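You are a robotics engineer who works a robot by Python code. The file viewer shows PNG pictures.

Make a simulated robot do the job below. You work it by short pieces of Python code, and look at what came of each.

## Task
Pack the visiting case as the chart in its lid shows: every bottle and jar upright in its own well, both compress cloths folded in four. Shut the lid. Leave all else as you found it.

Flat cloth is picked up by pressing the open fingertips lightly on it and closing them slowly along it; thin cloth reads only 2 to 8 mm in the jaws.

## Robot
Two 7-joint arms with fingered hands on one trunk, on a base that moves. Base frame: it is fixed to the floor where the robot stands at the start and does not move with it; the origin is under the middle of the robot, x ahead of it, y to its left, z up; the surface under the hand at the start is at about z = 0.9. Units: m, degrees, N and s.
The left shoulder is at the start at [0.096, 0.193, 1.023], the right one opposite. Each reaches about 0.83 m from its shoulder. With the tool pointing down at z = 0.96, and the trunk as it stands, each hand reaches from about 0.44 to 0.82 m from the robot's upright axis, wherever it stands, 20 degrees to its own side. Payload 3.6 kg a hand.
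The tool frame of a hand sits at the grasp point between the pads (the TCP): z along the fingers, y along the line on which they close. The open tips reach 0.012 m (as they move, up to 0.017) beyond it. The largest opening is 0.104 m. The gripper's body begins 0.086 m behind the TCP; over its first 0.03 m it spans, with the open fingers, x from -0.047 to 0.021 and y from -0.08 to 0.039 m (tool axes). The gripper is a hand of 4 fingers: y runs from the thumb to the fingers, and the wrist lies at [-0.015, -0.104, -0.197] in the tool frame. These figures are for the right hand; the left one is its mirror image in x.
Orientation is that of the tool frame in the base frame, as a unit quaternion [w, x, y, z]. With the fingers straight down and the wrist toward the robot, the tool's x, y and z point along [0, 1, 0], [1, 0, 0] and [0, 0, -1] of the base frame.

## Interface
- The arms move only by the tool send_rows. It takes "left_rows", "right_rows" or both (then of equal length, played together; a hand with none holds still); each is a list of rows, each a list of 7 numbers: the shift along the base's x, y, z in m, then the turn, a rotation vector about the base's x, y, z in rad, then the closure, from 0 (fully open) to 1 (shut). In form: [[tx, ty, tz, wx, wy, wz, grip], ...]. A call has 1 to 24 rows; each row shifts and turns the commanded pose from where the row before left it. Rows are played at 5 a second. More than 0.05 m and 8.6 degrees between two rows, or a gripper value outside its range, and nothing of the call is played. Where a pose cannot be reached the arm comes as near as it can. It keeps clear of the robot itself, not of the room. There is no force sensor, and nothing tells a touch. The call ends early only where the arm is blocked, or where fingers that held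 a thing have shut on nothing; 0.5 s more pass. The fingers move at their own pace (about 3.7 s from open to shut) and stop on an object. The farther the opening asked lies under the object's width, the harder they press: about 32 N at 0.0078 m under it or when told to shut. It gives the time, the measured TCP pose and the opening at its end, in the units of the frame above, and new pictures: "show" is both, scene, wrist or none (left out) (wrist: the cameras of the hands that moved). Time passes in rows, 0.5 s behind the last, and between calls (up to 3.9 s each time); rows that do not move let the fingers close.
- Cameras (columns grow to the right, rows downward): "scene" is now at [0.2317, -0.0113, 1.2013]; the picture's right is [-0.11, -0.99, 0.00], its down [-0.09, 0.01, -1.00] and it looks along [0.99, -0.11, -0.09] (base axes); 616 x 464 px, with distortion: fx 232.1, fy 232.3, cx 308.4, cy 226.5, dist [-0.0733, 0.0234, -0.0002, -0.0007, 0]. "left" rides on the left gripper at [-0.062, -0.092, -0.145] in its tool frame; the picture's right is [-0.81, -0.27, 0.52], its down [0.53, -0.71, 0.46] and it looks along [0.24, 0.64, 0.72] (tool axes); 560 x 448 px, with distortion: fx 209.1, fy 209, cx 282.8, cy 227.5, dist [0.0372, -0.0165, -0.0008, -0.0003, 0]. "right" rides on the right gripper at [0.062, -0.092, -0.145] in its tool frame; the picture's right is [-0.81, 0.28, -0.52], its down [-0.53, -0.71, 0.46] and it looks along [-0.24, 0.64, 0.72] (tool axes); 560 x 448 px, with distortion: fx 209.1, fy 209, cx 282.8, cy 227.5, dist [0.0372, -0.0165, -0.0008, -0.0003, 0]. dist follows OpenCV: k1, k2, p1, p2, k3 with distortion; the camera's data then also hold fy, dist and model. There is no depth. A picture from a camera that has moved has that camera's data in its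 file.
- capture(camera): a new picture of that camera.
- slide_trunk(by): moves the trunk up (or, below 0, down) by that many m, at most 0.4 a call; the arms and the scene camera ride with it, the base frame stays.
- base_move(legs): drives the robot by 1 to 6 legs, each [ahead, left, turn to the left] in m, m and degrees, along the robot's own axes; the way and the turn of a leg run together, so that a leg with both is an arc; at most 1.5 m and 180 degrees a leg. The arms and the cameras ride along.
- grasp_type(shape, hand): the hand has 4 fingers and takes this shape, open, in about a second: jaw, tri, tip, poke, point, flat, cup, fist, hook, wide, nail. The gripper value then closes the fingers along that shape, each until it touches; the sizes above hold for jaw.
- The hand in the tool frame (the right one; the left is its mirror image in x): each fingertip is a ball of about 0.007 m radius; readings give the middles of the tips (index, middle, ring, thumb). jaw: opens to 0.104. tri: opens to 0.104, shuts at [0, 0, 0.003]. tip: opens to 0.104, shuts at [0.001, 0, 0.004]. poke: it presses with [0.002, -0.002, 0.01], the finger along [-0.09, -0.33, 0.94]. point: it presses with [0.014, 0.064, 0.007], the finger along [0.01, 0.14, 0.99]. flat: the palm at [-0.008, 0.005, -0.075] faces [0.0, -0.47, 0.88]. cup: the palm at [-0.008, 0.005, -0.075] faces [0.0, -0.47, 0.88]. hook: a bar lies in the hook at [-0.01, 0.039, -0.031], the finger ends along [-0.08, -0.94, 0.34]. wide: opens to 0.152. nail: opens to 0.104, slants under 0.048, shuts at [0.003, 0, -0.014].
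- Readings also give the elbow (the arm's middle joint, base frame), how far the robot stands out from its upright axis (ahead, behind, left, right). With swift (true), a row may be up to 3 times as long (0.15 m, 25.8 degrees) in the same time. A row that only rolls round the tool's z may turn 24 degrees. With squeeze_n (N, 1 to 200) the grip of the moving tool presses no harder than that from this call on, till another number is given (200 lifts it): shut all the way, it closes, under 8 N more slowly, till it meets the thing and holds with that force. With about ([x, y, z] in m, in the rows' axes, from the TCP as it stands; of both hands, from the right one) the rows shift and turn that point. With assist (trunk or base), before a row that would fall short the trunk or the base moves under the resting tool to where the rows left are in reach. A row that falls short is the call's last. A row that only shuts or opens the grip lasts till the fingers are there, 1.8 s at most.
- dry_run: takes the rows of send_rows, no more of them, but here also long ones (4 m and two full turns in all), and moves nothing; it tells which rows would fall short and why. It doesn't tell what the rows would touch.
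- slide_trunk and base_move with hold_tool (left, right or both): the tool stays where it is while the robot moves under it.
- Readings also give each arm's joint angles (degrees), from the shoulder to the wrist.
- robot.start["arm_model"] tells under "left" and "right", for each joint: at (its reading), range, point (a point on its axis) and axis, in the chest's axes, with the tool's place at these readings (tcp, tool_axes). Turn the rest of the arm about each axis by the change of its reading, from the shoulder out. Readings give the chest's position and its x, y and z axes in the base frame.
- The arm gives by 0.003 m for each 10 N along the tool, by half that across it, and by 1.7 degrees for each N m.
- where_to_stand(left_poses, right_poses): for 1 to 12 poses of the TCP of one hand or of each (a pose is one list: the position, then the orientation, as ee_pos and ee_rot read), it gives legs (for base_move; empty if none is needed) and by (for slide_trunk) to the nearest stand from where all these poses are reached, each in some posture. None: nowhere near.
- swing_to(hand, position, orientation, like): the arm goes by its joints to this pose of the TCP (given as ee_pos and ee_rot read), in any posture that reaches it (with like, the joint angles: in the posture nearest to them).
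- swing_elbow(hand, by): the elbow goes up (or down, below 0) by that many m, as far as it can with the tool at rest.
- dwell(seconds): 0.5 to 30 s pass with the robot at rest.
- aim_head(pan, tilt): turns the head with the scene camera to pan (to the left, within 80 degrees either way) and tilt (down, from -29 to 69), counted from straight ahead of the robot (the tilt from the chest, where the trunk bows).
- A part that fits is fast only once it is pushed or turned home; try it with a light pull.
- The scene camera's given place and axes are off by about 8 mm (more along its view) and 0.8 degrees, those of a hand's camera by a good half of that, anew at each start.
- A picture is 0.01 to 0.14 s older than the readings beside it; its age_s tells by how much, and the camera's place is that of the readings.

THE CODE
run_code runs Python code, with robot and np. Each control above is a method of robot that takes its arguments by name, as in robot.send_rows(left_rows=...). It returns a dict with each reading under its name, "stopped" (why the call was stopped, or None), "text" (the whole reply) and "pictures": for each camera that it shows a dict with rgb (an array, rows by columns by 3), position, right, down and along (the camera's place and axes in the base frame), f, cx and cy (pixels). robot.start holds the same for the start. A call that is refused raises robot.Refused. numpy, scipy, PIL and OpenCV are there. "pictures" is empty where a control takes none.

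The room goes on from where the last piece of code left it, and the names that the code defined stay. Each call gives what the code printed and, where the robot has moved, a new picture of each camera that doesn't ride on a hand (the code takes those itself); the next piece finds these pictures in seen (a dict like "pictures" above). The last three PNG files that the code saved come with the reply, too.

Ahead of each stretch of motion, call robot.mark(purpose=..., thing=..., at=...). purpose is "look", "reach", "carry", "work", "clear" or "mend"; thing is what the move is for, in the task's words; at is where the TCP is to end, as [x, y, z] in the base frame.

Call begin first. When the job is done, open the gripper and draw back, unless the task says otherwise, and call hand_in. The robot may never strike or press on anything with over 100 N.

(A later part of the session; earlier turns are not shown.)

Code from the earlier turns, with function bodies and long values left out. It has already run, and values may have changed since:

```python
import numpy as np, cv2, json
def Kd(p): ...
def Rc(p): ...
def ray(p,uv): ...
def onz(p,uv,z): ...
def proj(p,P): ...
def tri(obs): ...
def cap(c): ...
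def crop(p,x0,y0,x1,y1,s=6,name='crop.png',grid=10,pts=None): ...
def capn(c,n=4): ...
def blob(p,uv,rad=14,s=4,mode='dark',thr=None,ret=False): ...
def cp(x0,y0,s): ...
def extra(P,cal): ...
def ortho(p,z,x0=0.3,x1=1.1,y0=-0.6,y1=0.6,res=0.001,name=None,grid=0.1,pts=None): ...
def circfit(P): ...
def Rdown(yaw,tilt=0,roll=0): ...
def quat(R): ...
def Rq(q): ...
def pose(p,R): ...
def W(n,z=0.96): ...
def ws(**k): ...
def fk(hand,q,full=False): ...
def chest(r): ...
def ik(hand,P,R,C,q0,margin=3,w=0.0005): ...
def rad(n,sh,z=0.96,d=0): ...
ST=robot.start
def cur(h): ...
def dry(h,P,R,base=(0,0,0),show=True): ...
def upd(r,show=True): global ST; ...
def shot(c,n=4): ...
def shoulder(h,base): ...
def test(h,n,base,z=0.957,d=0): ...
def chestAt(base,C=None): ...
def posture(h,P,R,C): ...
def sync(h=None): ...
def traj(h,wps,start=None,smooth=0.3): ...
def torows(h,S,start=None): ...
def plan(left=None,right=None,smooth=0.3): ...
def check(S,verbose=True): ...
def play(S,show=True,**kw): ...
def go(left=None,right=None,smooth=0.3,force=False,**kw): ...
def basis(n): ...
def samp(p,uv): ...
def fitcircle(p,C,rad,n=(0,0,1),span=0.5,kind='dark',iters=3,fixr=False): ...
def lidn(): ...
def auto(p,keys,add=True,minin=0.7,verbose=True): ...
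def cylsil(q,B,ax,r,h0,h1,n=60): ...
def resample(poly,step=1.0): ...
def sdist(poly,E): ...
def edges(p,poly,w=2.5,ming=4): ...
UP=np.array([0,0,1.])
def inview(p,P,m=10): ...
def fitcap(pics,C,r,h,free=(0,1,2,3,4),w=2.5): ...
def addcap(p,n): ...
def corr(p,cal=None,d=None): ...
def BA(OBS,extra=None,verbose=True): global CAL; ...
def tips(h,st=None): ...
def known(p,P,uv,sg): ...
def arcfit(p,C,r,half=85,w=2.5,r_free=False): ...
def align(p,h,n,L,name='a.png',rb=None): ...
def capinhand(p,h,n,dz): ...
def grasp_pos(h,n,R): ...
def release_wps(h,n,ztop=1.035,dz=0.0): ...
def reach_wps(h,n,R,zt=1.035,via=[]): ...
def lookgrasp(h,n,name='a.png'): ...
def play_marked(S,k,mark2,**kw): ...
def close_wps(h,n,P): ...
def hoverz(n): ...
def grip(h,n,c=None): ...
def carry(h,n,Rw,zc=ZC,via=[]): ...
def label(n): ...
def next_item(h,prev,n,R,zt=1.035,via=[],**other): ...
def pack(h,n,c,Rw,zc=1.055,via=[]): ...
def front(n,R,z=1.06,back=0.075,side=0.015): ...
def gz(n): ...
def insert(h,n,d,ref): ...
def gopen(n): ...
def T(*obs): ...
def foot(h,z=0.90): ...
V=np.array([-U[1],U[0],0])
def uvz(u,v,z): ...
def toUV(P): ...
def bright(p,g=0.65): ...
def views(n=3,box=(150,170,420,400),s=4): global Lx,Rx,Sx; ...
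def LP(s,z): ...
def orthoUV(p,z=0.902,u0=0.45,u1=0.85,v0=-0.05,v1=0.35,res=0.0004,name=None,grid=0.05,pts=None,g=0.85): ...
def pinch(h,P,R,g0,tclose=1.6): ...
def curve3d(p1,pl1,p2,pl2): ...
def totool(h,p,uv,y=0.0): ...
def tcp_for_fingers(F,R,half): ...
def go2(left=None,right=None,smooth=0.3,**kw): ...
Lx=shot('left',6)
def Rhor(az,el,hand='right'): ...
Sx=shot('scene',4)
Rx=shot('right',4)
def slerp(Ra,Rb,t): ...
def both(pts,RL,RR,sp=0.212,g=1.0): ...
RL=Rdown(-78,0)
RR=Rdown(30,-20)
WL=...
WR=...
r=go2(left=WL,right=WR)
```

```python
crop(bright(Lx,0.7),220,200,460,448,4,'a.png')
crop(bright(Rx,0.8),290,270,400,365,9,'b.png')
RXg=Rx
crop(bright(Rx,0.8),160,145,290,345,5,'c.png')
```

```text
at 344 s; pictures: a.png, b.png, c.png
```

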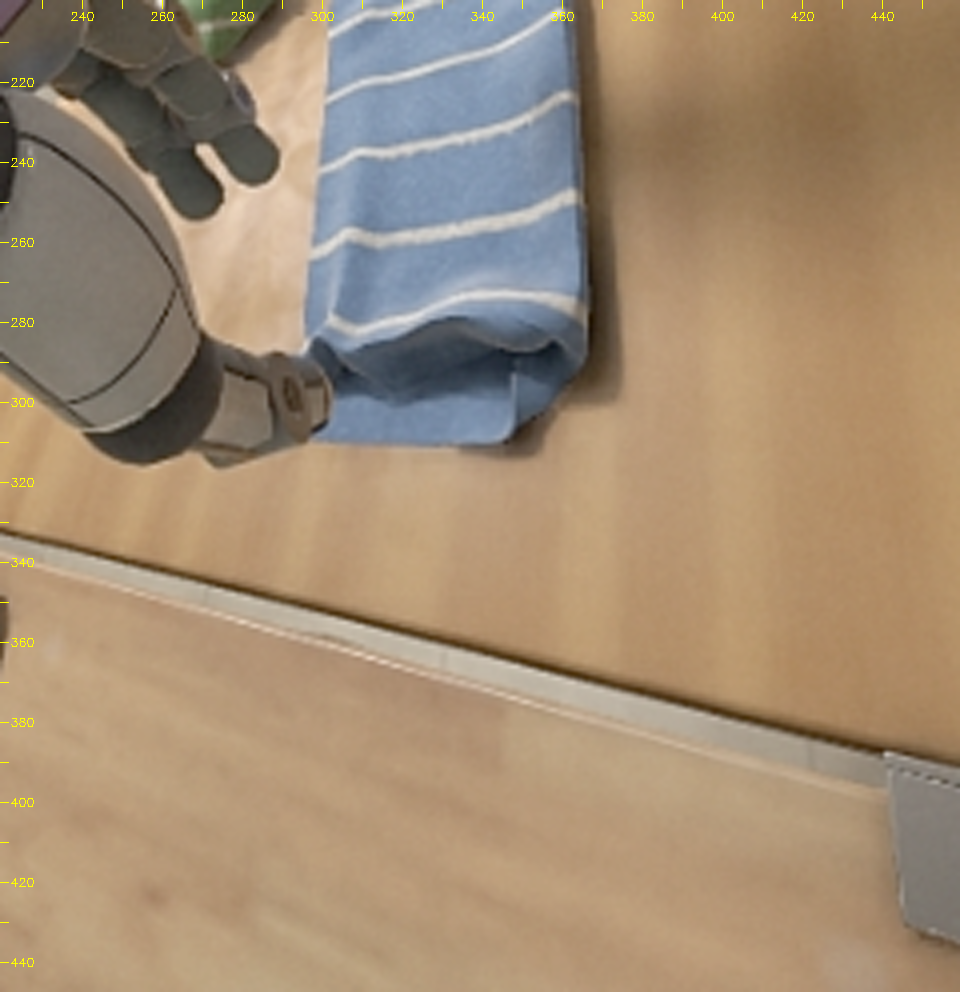

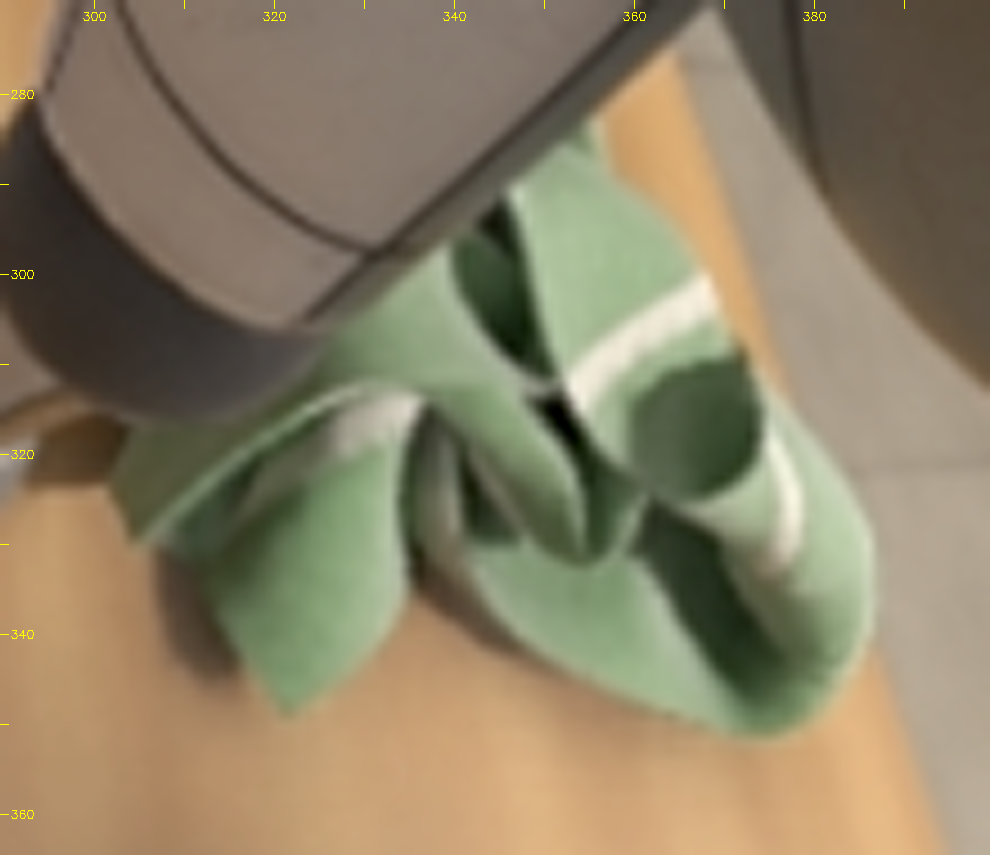

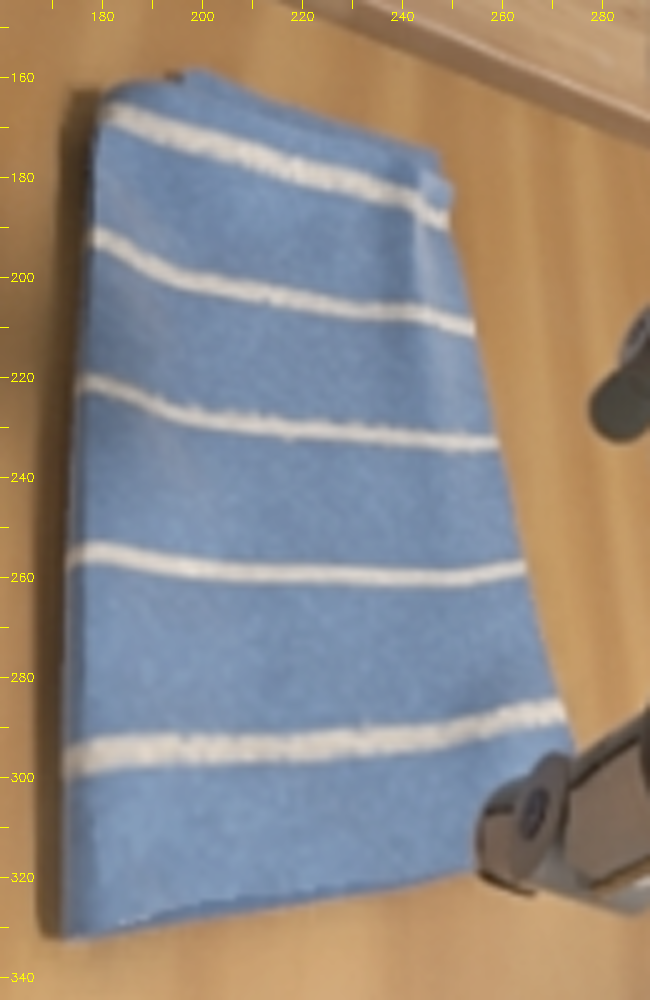

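```python
Rp=Rdown(104,2.5); Pp=uvz(0.659,0.138,0.9095)
robot.mark(purpose='reach',thing='blue compress cloth',at=Pp.tolist())
W=[(Pp+UP*0.05-V*0.01,Rp,0.35,0.14)]+pinch('right',Pp,Rp,0.35,2.6)
r=go2(right=W); print(r['stopped'],toUV(tips('right')))
views(4,(200,230,380,370),5)
crop(bright(Rx,0.8),150,120,400,420,3,'c.png')
crop(bright(Lx,0.8),240,130,420,330,5,'b.png')
```

```text
t=354.1 right at [0.6248 0.2507 0.9118] err [-0.2  0.4  2.3] rot [ 0.1  0.1 -0.2] open 0.0 q [71.8, 15.9, -74.9, 65.0, 94.7, -58.7, -58.2] elb [0.489, -0.08, 1.151]
None [[0.64947461 0.1390731  0.90765957]
 [0.66833077 0.13885289 0.90898495]
 [0.68371426 0.13095558 0.97553771]
 [0.6576367  0.13992943 0.90947259]]
at 355 s; pictures: scene, a.png, c.png, b.png
```

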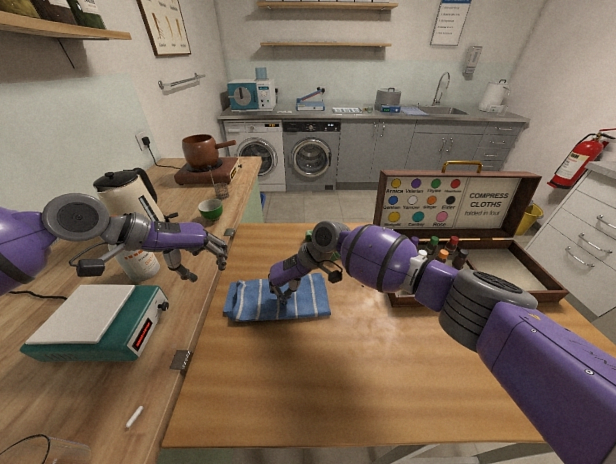

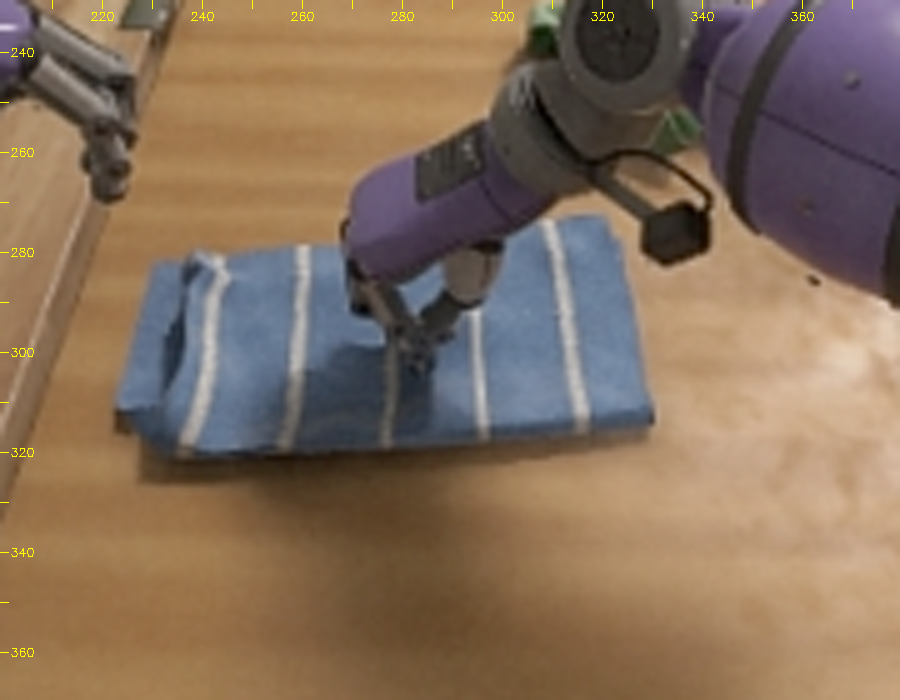

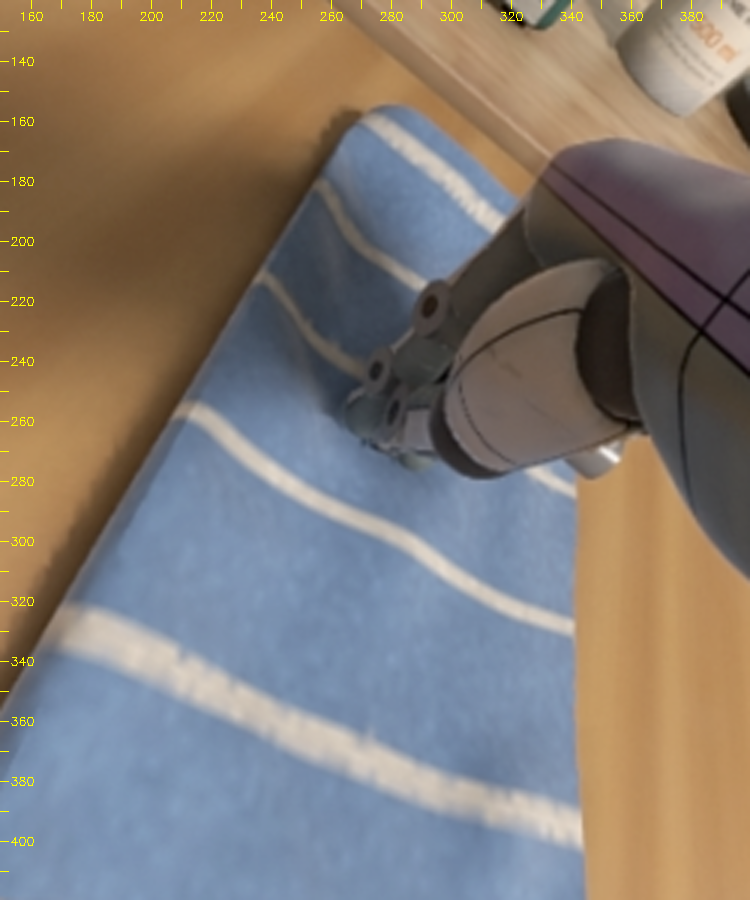

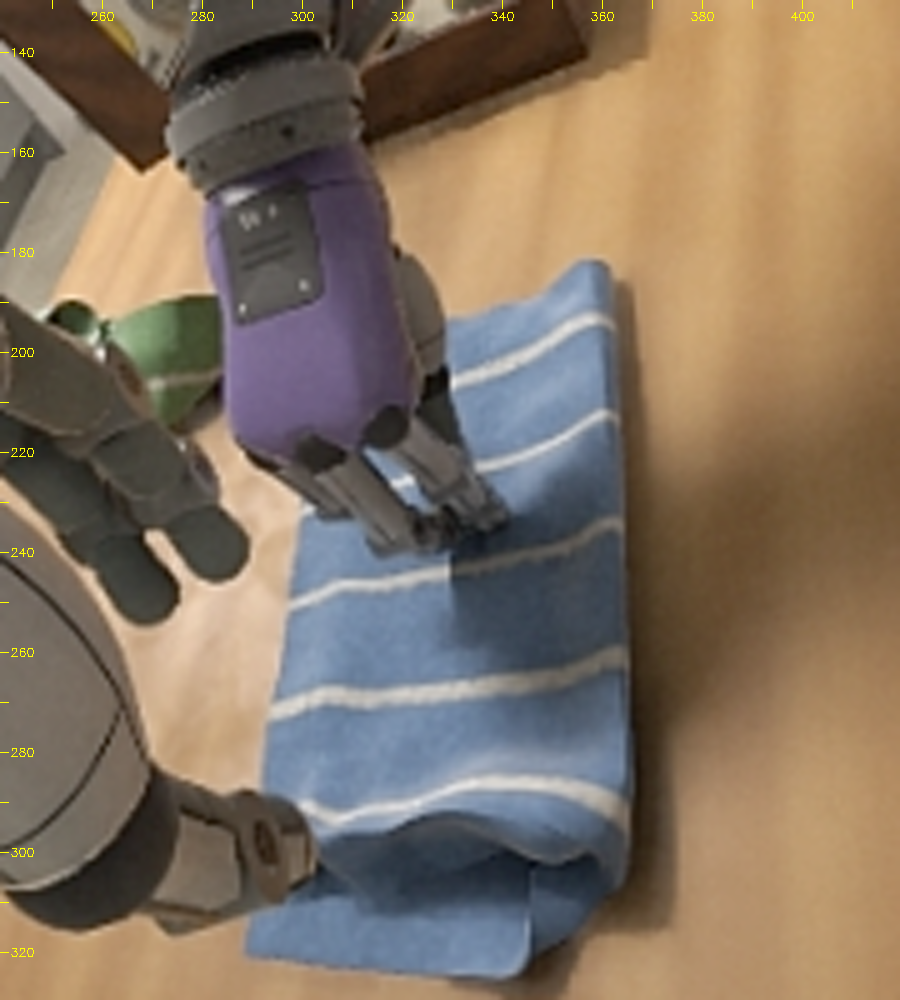

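```python
Rp=Rdown(103,1.0); Pp=uvz(0.668,0.158,0.926)
robot.mark(purpose='mend',thing='blue compress cloth',at=Pp.tolist())
r=go2(right=[(uvz(0.660,0.140,0.928),None,1.0,0.06),(Pp,Rp,0.30,0.05,2.4),(None,None,0.30,0.1,0.2)])
print(np.array(ST['right_fingertips']),toUV(tips('right')))
views(4,(200,230,380,370),5)
orthoUV(Sx,0.906,0.5,0.85,-0.08,0.32,0.0004,'c.png',pts=tips('right')*[1,1,0]+[0,0,0.906])
crop(bright(Lx,0.8),240,130,420,330,5,'b.png')
```

```text
t=359.4 right at [0.6294 0.271  0.926 ] err [-1.  -0.6  0. ] rot [-0.1  0.1 -0.1] open 0.075 q [74.2, 12.2, -75.2, 62.3, 92.9, -59.9, -54.6] elb [0.494, -0.058, 1.161]
[[ 0.0089  0.0443  0.0036]
 [-0.0075  0.044   0.0039]
 [-0.0248 -0.0072 -0.0552]
 [ 0.     -0.0441  0.0039]] [[0.65578961 0.20144231 0.92314384]
 [0.67218321 0.20196545 0.92280318]
 [0.6921898  0.1507405  0.98102071]
 [0.66908237 0.11361264 0.92137987]]
at 359 s; pictures: scene, a.png, c.png, b.png
```

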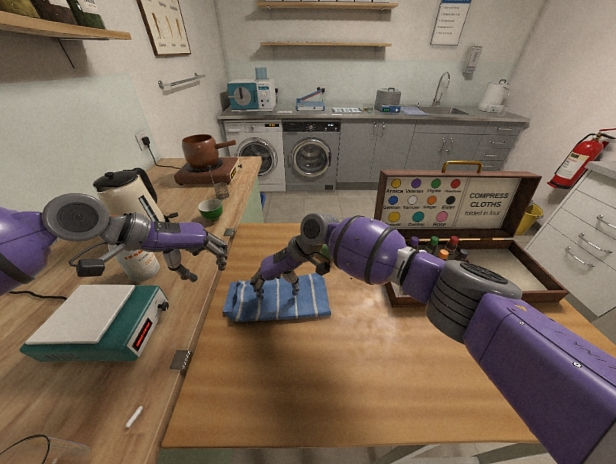

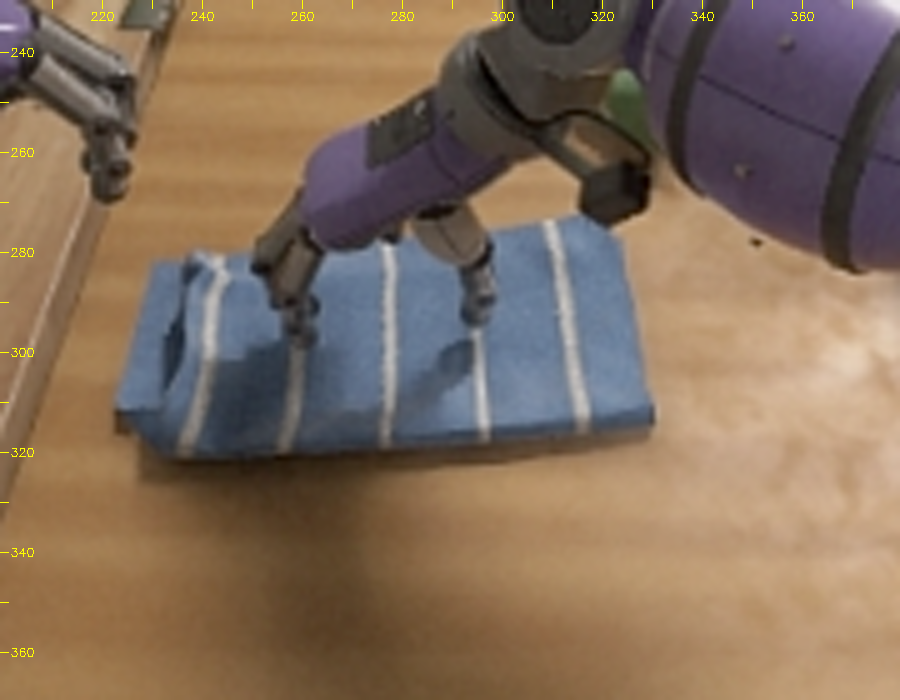

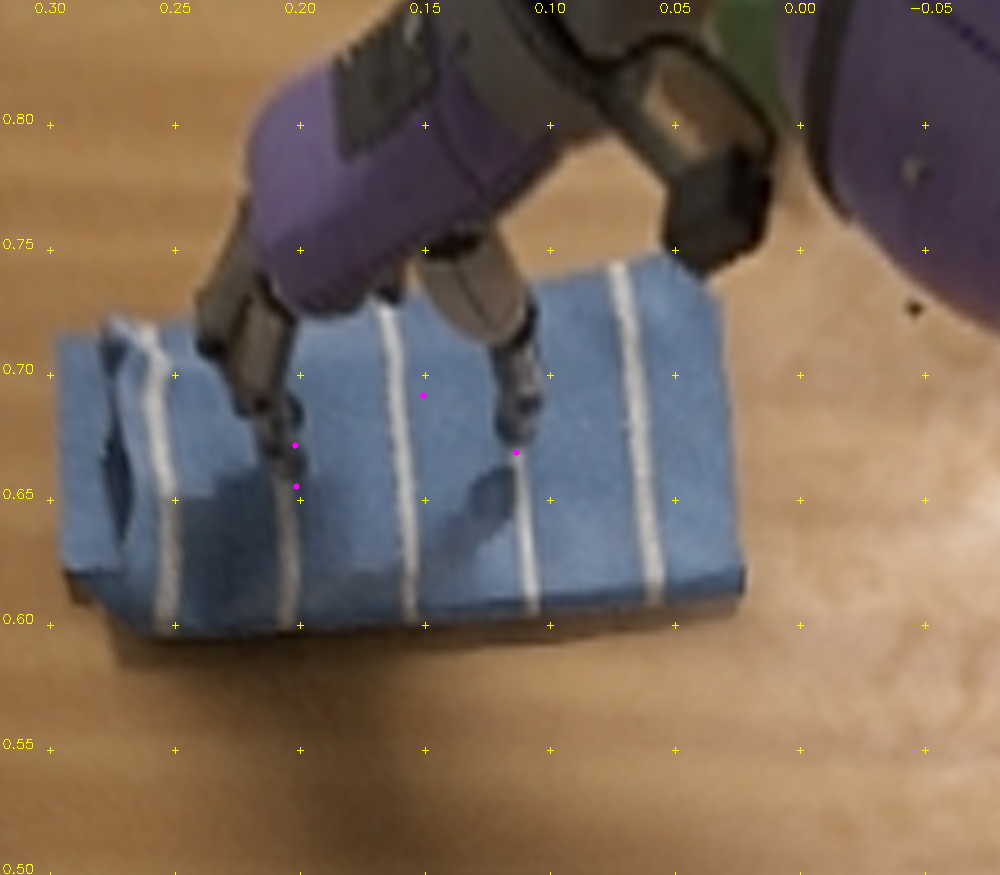

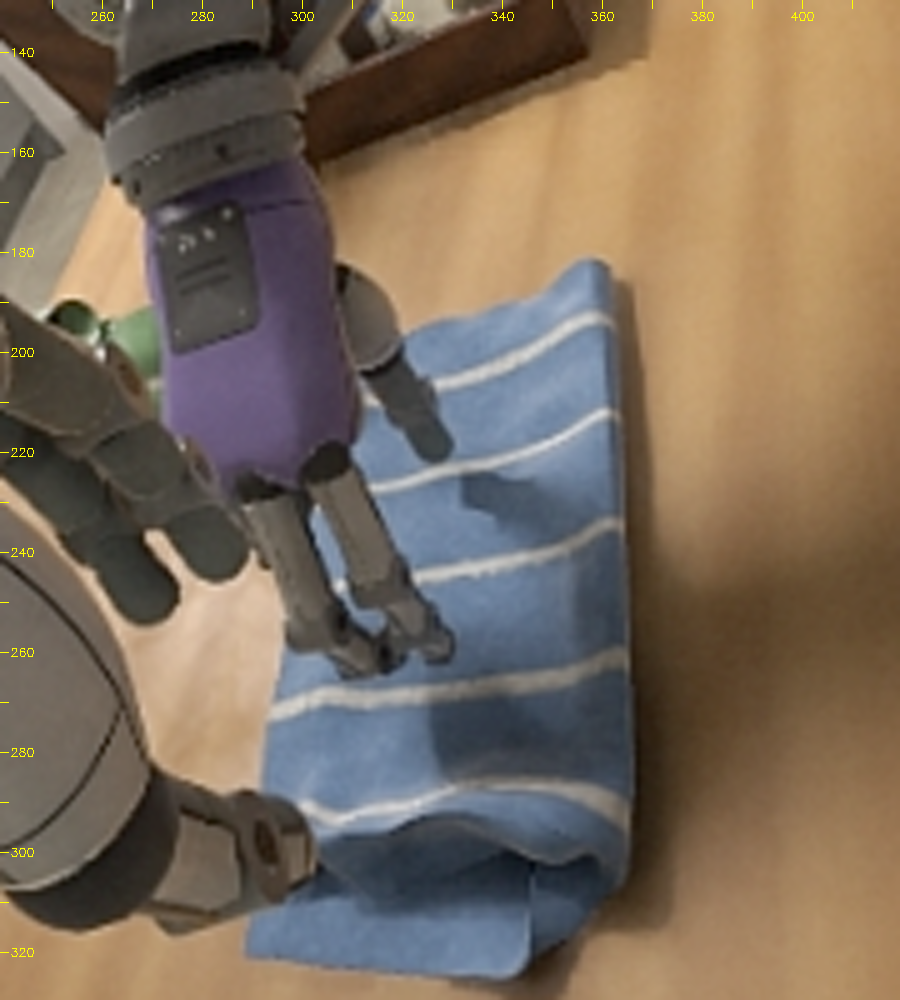

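```python
Rp=Rdown(103,0.2); Pp=uvz(0.671,0.159,0.9075)
robot.mark(purpose='reach',thing='blue compress cloth',at=Pp.tolist())
r=go2(right=[(Pp,Rp,0.30,0.03),(None,None,0.30,0.1,0.2)])
print(np.array(ST['right_fingertips']),toUV(tips('right')))
dz=cur('right')[0][2]-Pp[2]; tp=tips('right')[[0,1,3],2]
print(dz,tp)
if dz>0.0025 and abs(tp[:2].min()-tp[2])<0.0025:
    r=go2(right=[(None,None,1.0,0.1,3.0),(None,None,1.0,0.1,0.3)])
    print(r['stopped'],toUV(tips('right')))
views(4,(200,230,380,370),5)
crop(bright(Rx,0.8),150,120,400,420,3,'c.png')
crop(bright(Lx,0.8),240,130,420,330,5,'b.png')
```

```text
t=361.1 right at [0.6331 0.273  0.9124] err [-0.1 -0.1  4.9] rot [-0.1  0.1 -0.1] open 0.0584 q [73.5, 9.9, -75.2, 57.8, 92.6, -59.8, -57.0] elb [0.492, -0.046, 1.157]
[[ 0.0077  0.036   0.0038]
 [-0.0093  0.0338  0.0033]
 [-0.0246 -0.007  -0.0599]
 [-0.0002 -0.035   0.0024]] [[0.66139562 0.19449519 0.90869318]
 [0.67848506 0.19314439 0.90915834]
 [0.69591814 0.15302399 0.97224092]
 [0.67282775 0.12397451 0.90992228]]
0.0049000000000000155 [0.90869318 0.90915834 0.90992228]
t=369.1 right at [0.6334 0.2739 0.9117] err [0.2 0.8 4.2] rot [ 0.4  0.1 -0.3] open 0.0047 q [73.2, 10.1, -75.0, 58.1, 92.7, -59.4, -57.3] elb [0.491, -0.048, 1.156]
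None [[0.65592765 0.16584636 0.90908247]
 [0.67715632 0.16785776 0.9097739 ]
 [0.69649148 0.15628605 0.97703411]
 [0.6670885  0.15654001 0.91197337]]
at 370 s; pictures: scene, a.png, c.png, b.png
```

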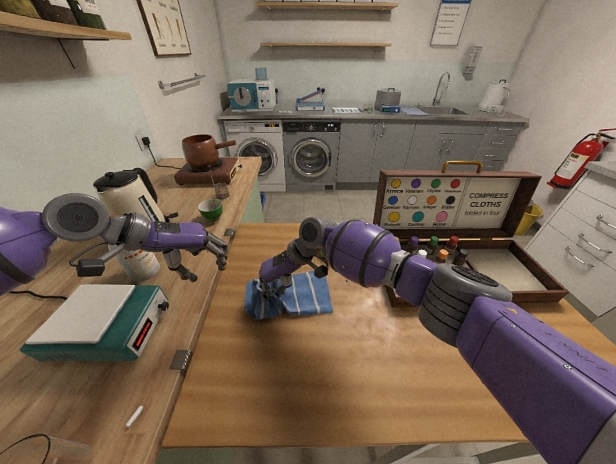

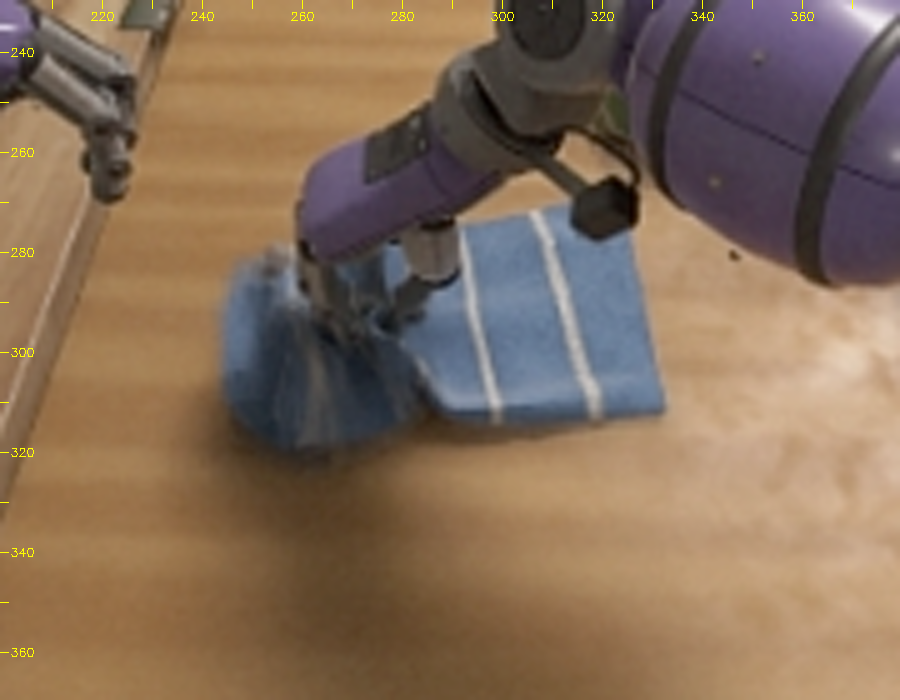

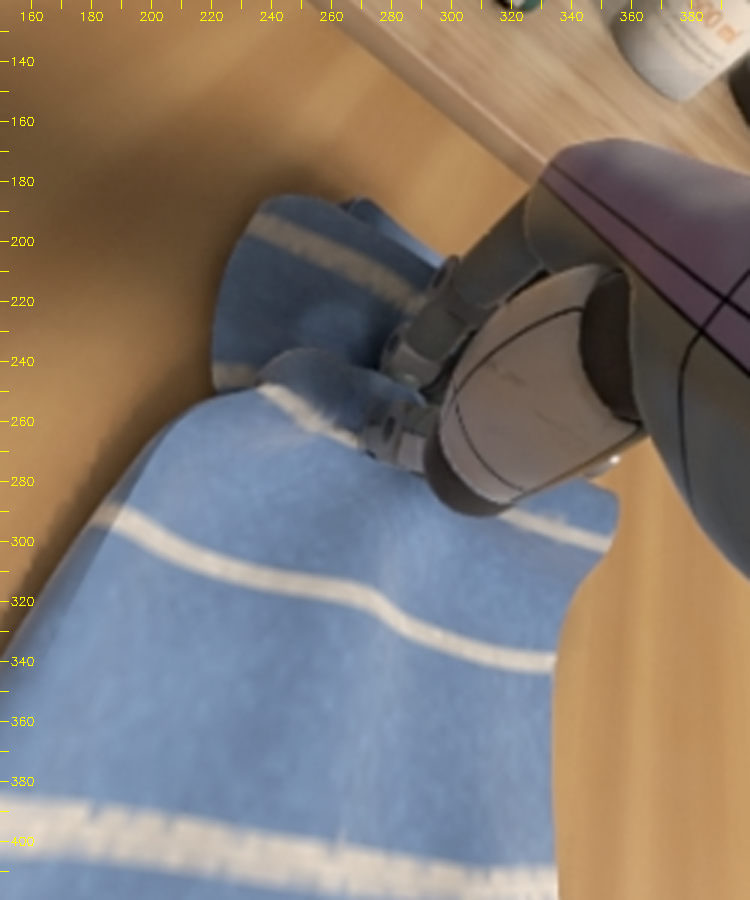

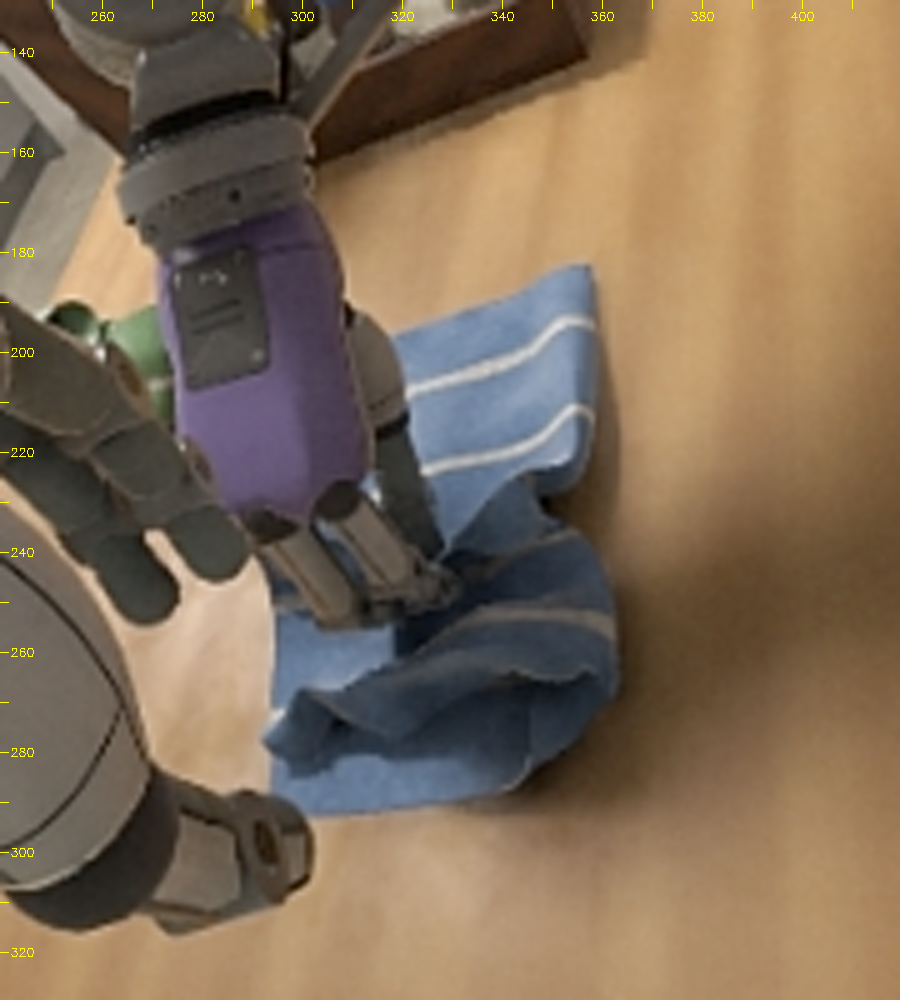

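```python
views(3,(220,240,350,340),8)
crop(bright(Rx,0.65),170,160,380,360,5,'c.png')
crop(bright(Lx,0.65),270,170,390,310,7,'b.png')
upd(robot.dwell(seconds=0.5),True) if False else None
print(ST['right_opening'])
```

```text
0.0047
at 370 s; pictures: a.png, c.png, b.png
```

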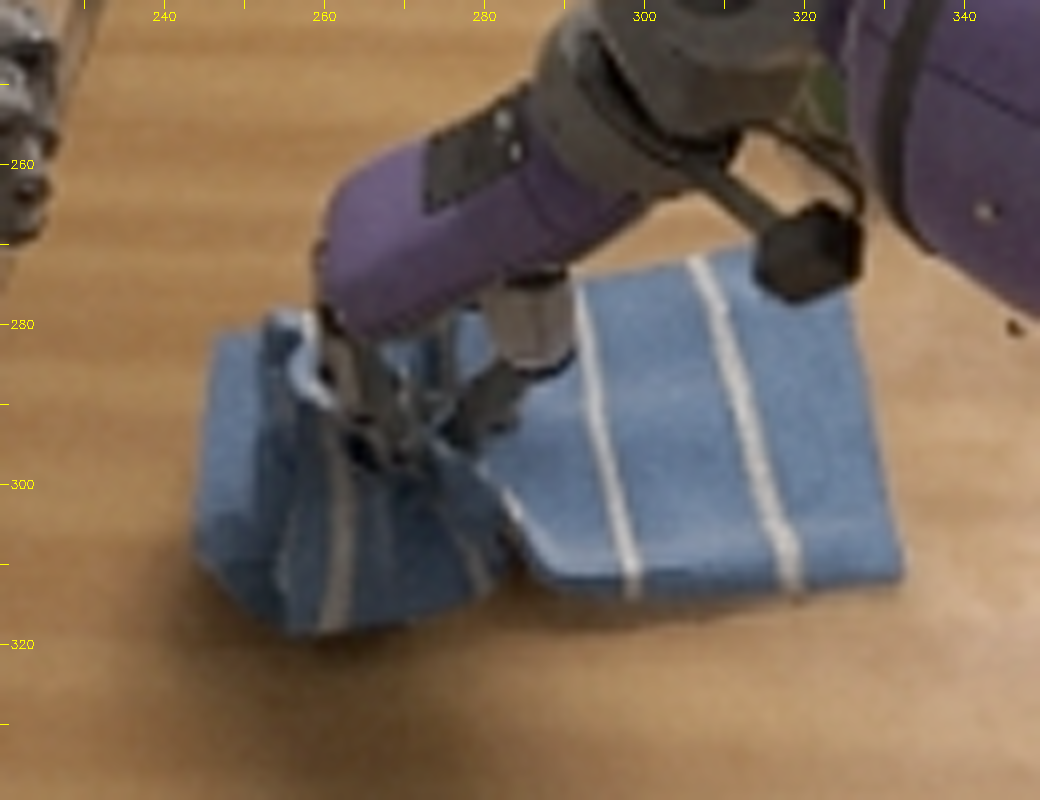

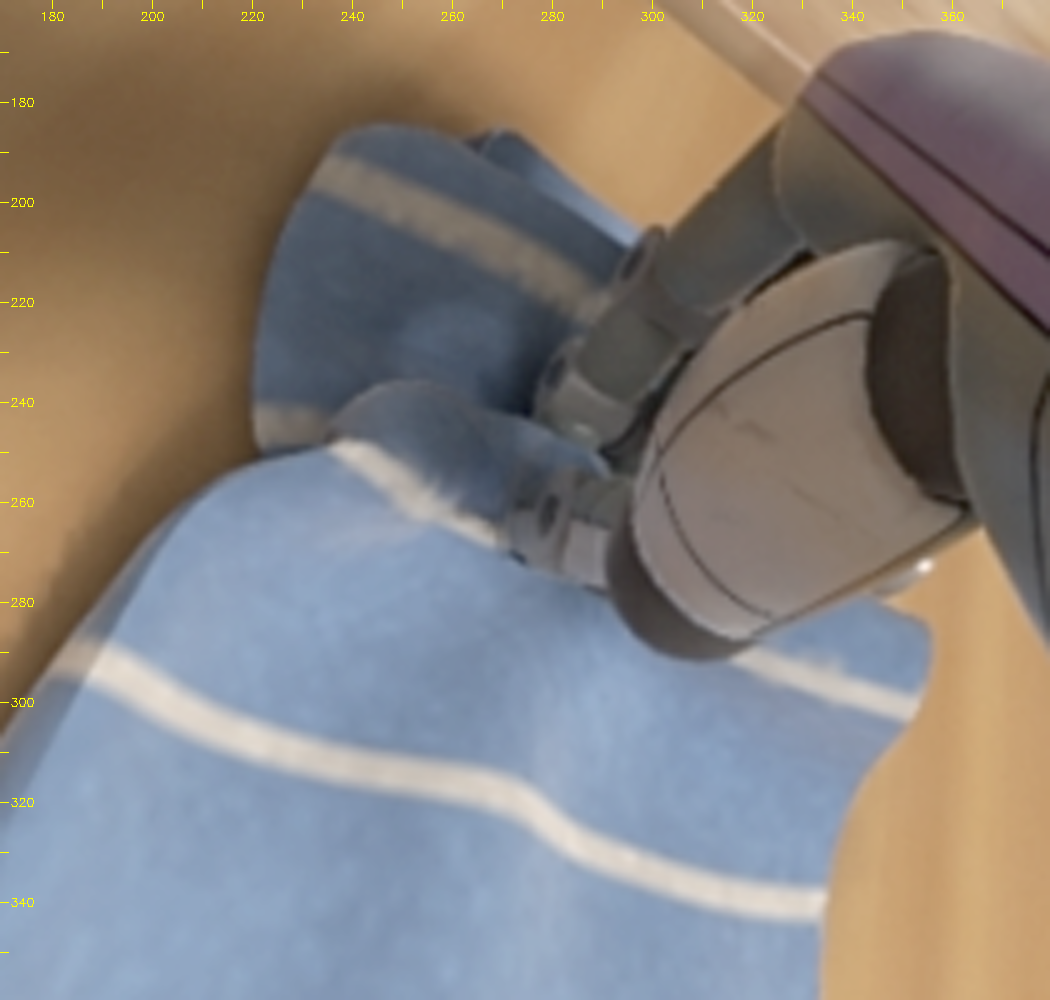

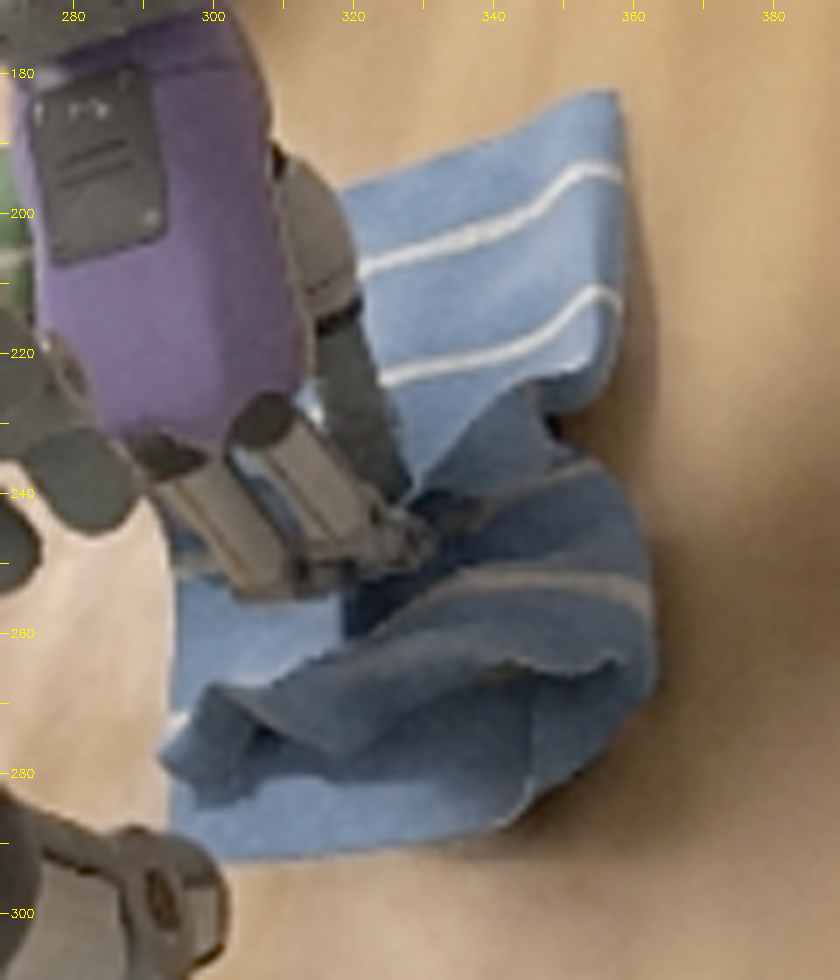

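```python
P=uvz(0.671,0.150,0.985)
robot.mark(purpose='carry',thing='blue compress cloth',at=P.tolist())
r=go2(right=[(uvz(0.671,0.159,0.925),None,1.0,0.03),(P,None,1.0,0.06),(None,None,1.0,0.1,0.3)])
print(r['stopped'])
views(3,(220,220,350,340),8)
crop(bright(Rx,0.65),170,160,400,400,4,'c.png')
crop(bright(Lx,0.65),260,140,390,310,6,'b.png')
```

```text
t=372.0 right at [0.6341 0.2643 0.9856] err [-0.7  0.1  0.6] rot [ 0.3  0.  -0.1] open 0.0042 q [79.7, 15.2, -74.5, 68.7, 94.1, -64.2, -48.5] elb [0.507, -0.073, 1.189]
None
at 372 s; pictures: scene, a.png, c.png, b.png
```

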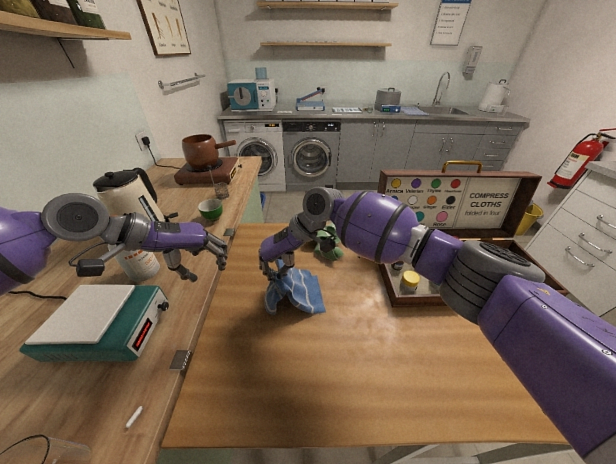

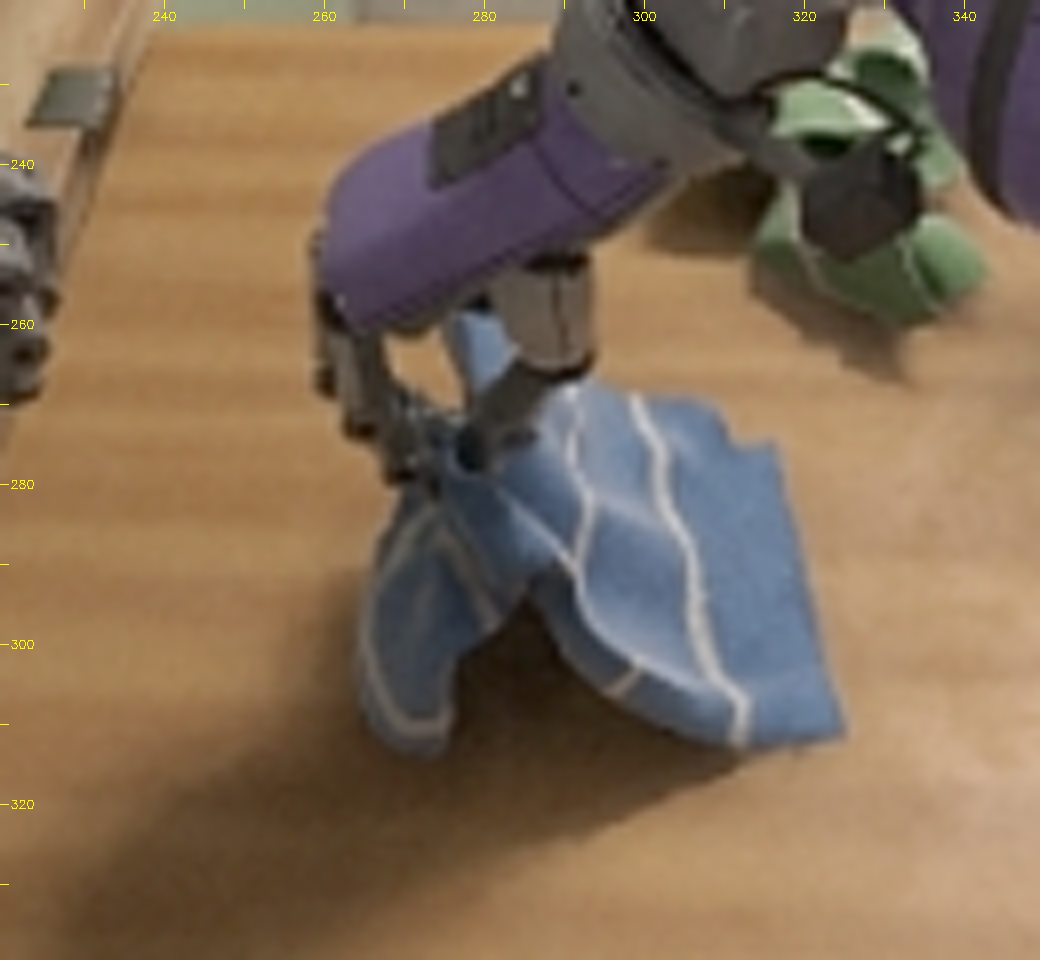

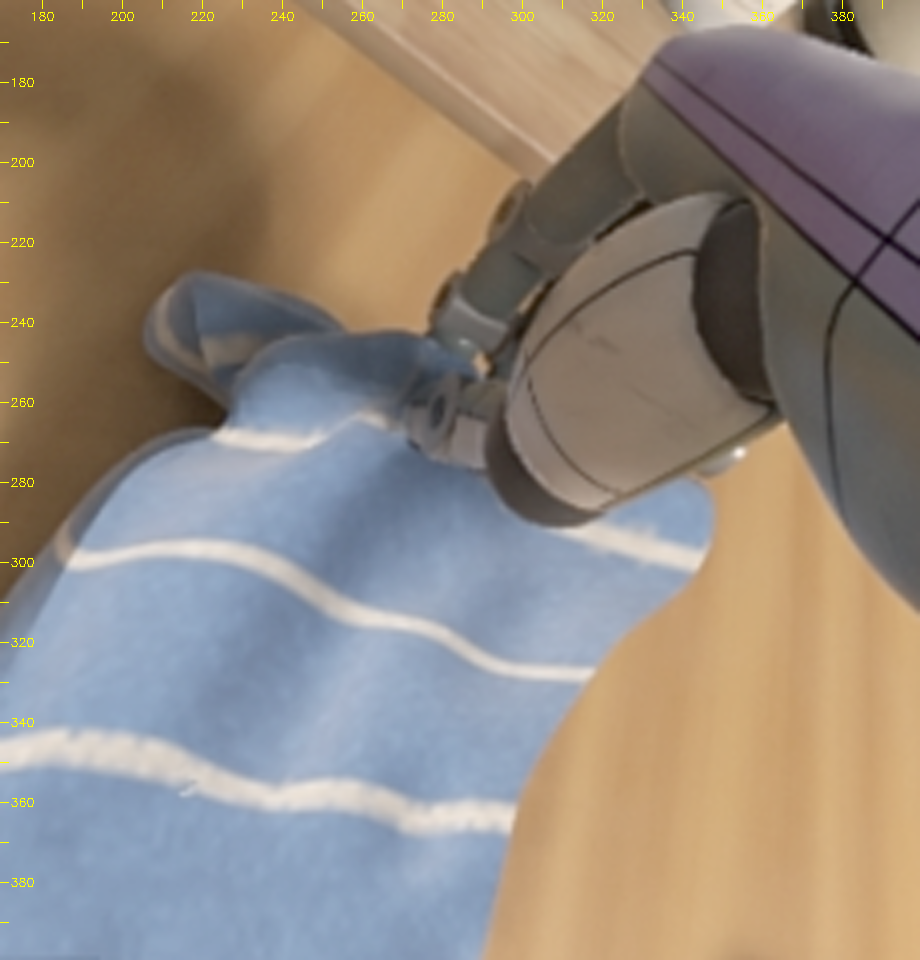

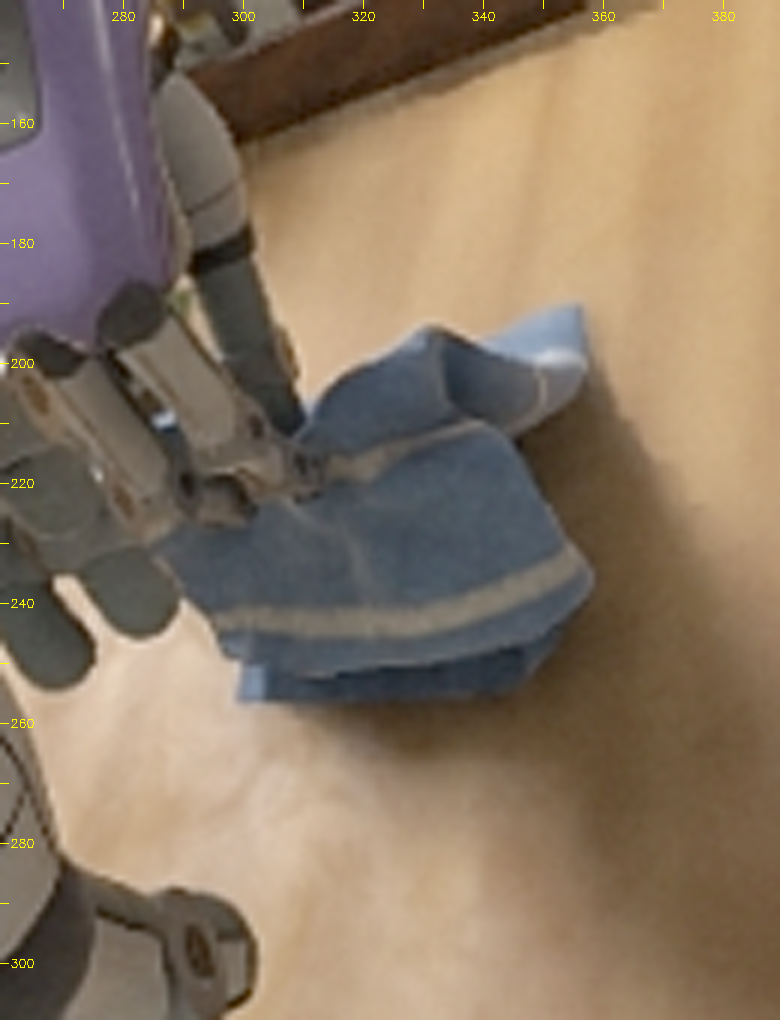

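```python
P=uvz(0.671,0.125,1.075)
robot.mark(purpose='carry',thing='blue compress cloth',at=P.tolist())
r=go2(right=[(P,None,1.0,0.08),(None,None,1.0,0.1,0.5)])
print(r['stopped'])
views(3,(235,195,365,315),8)
crop(bright(Rx,0.65),170,160,400,400,4,'c.png')
crop(bright(Lx,0.65),240,110,370,280,6,'b.png')
```

```text
t=374.1 right at [0.6383 0.2395 1.0754] err [-0.8 -0.1  0.4] rot [ 0.1 -0.  -0.1] open 0.0042 q [87.3, 20.2, -71.4, 75.6, 98.5, -71.4, -43.1] elb [0.517, -0.098, 1.232]
None
at 375 s; pictures: scene, a.png, c.png, b.png
```

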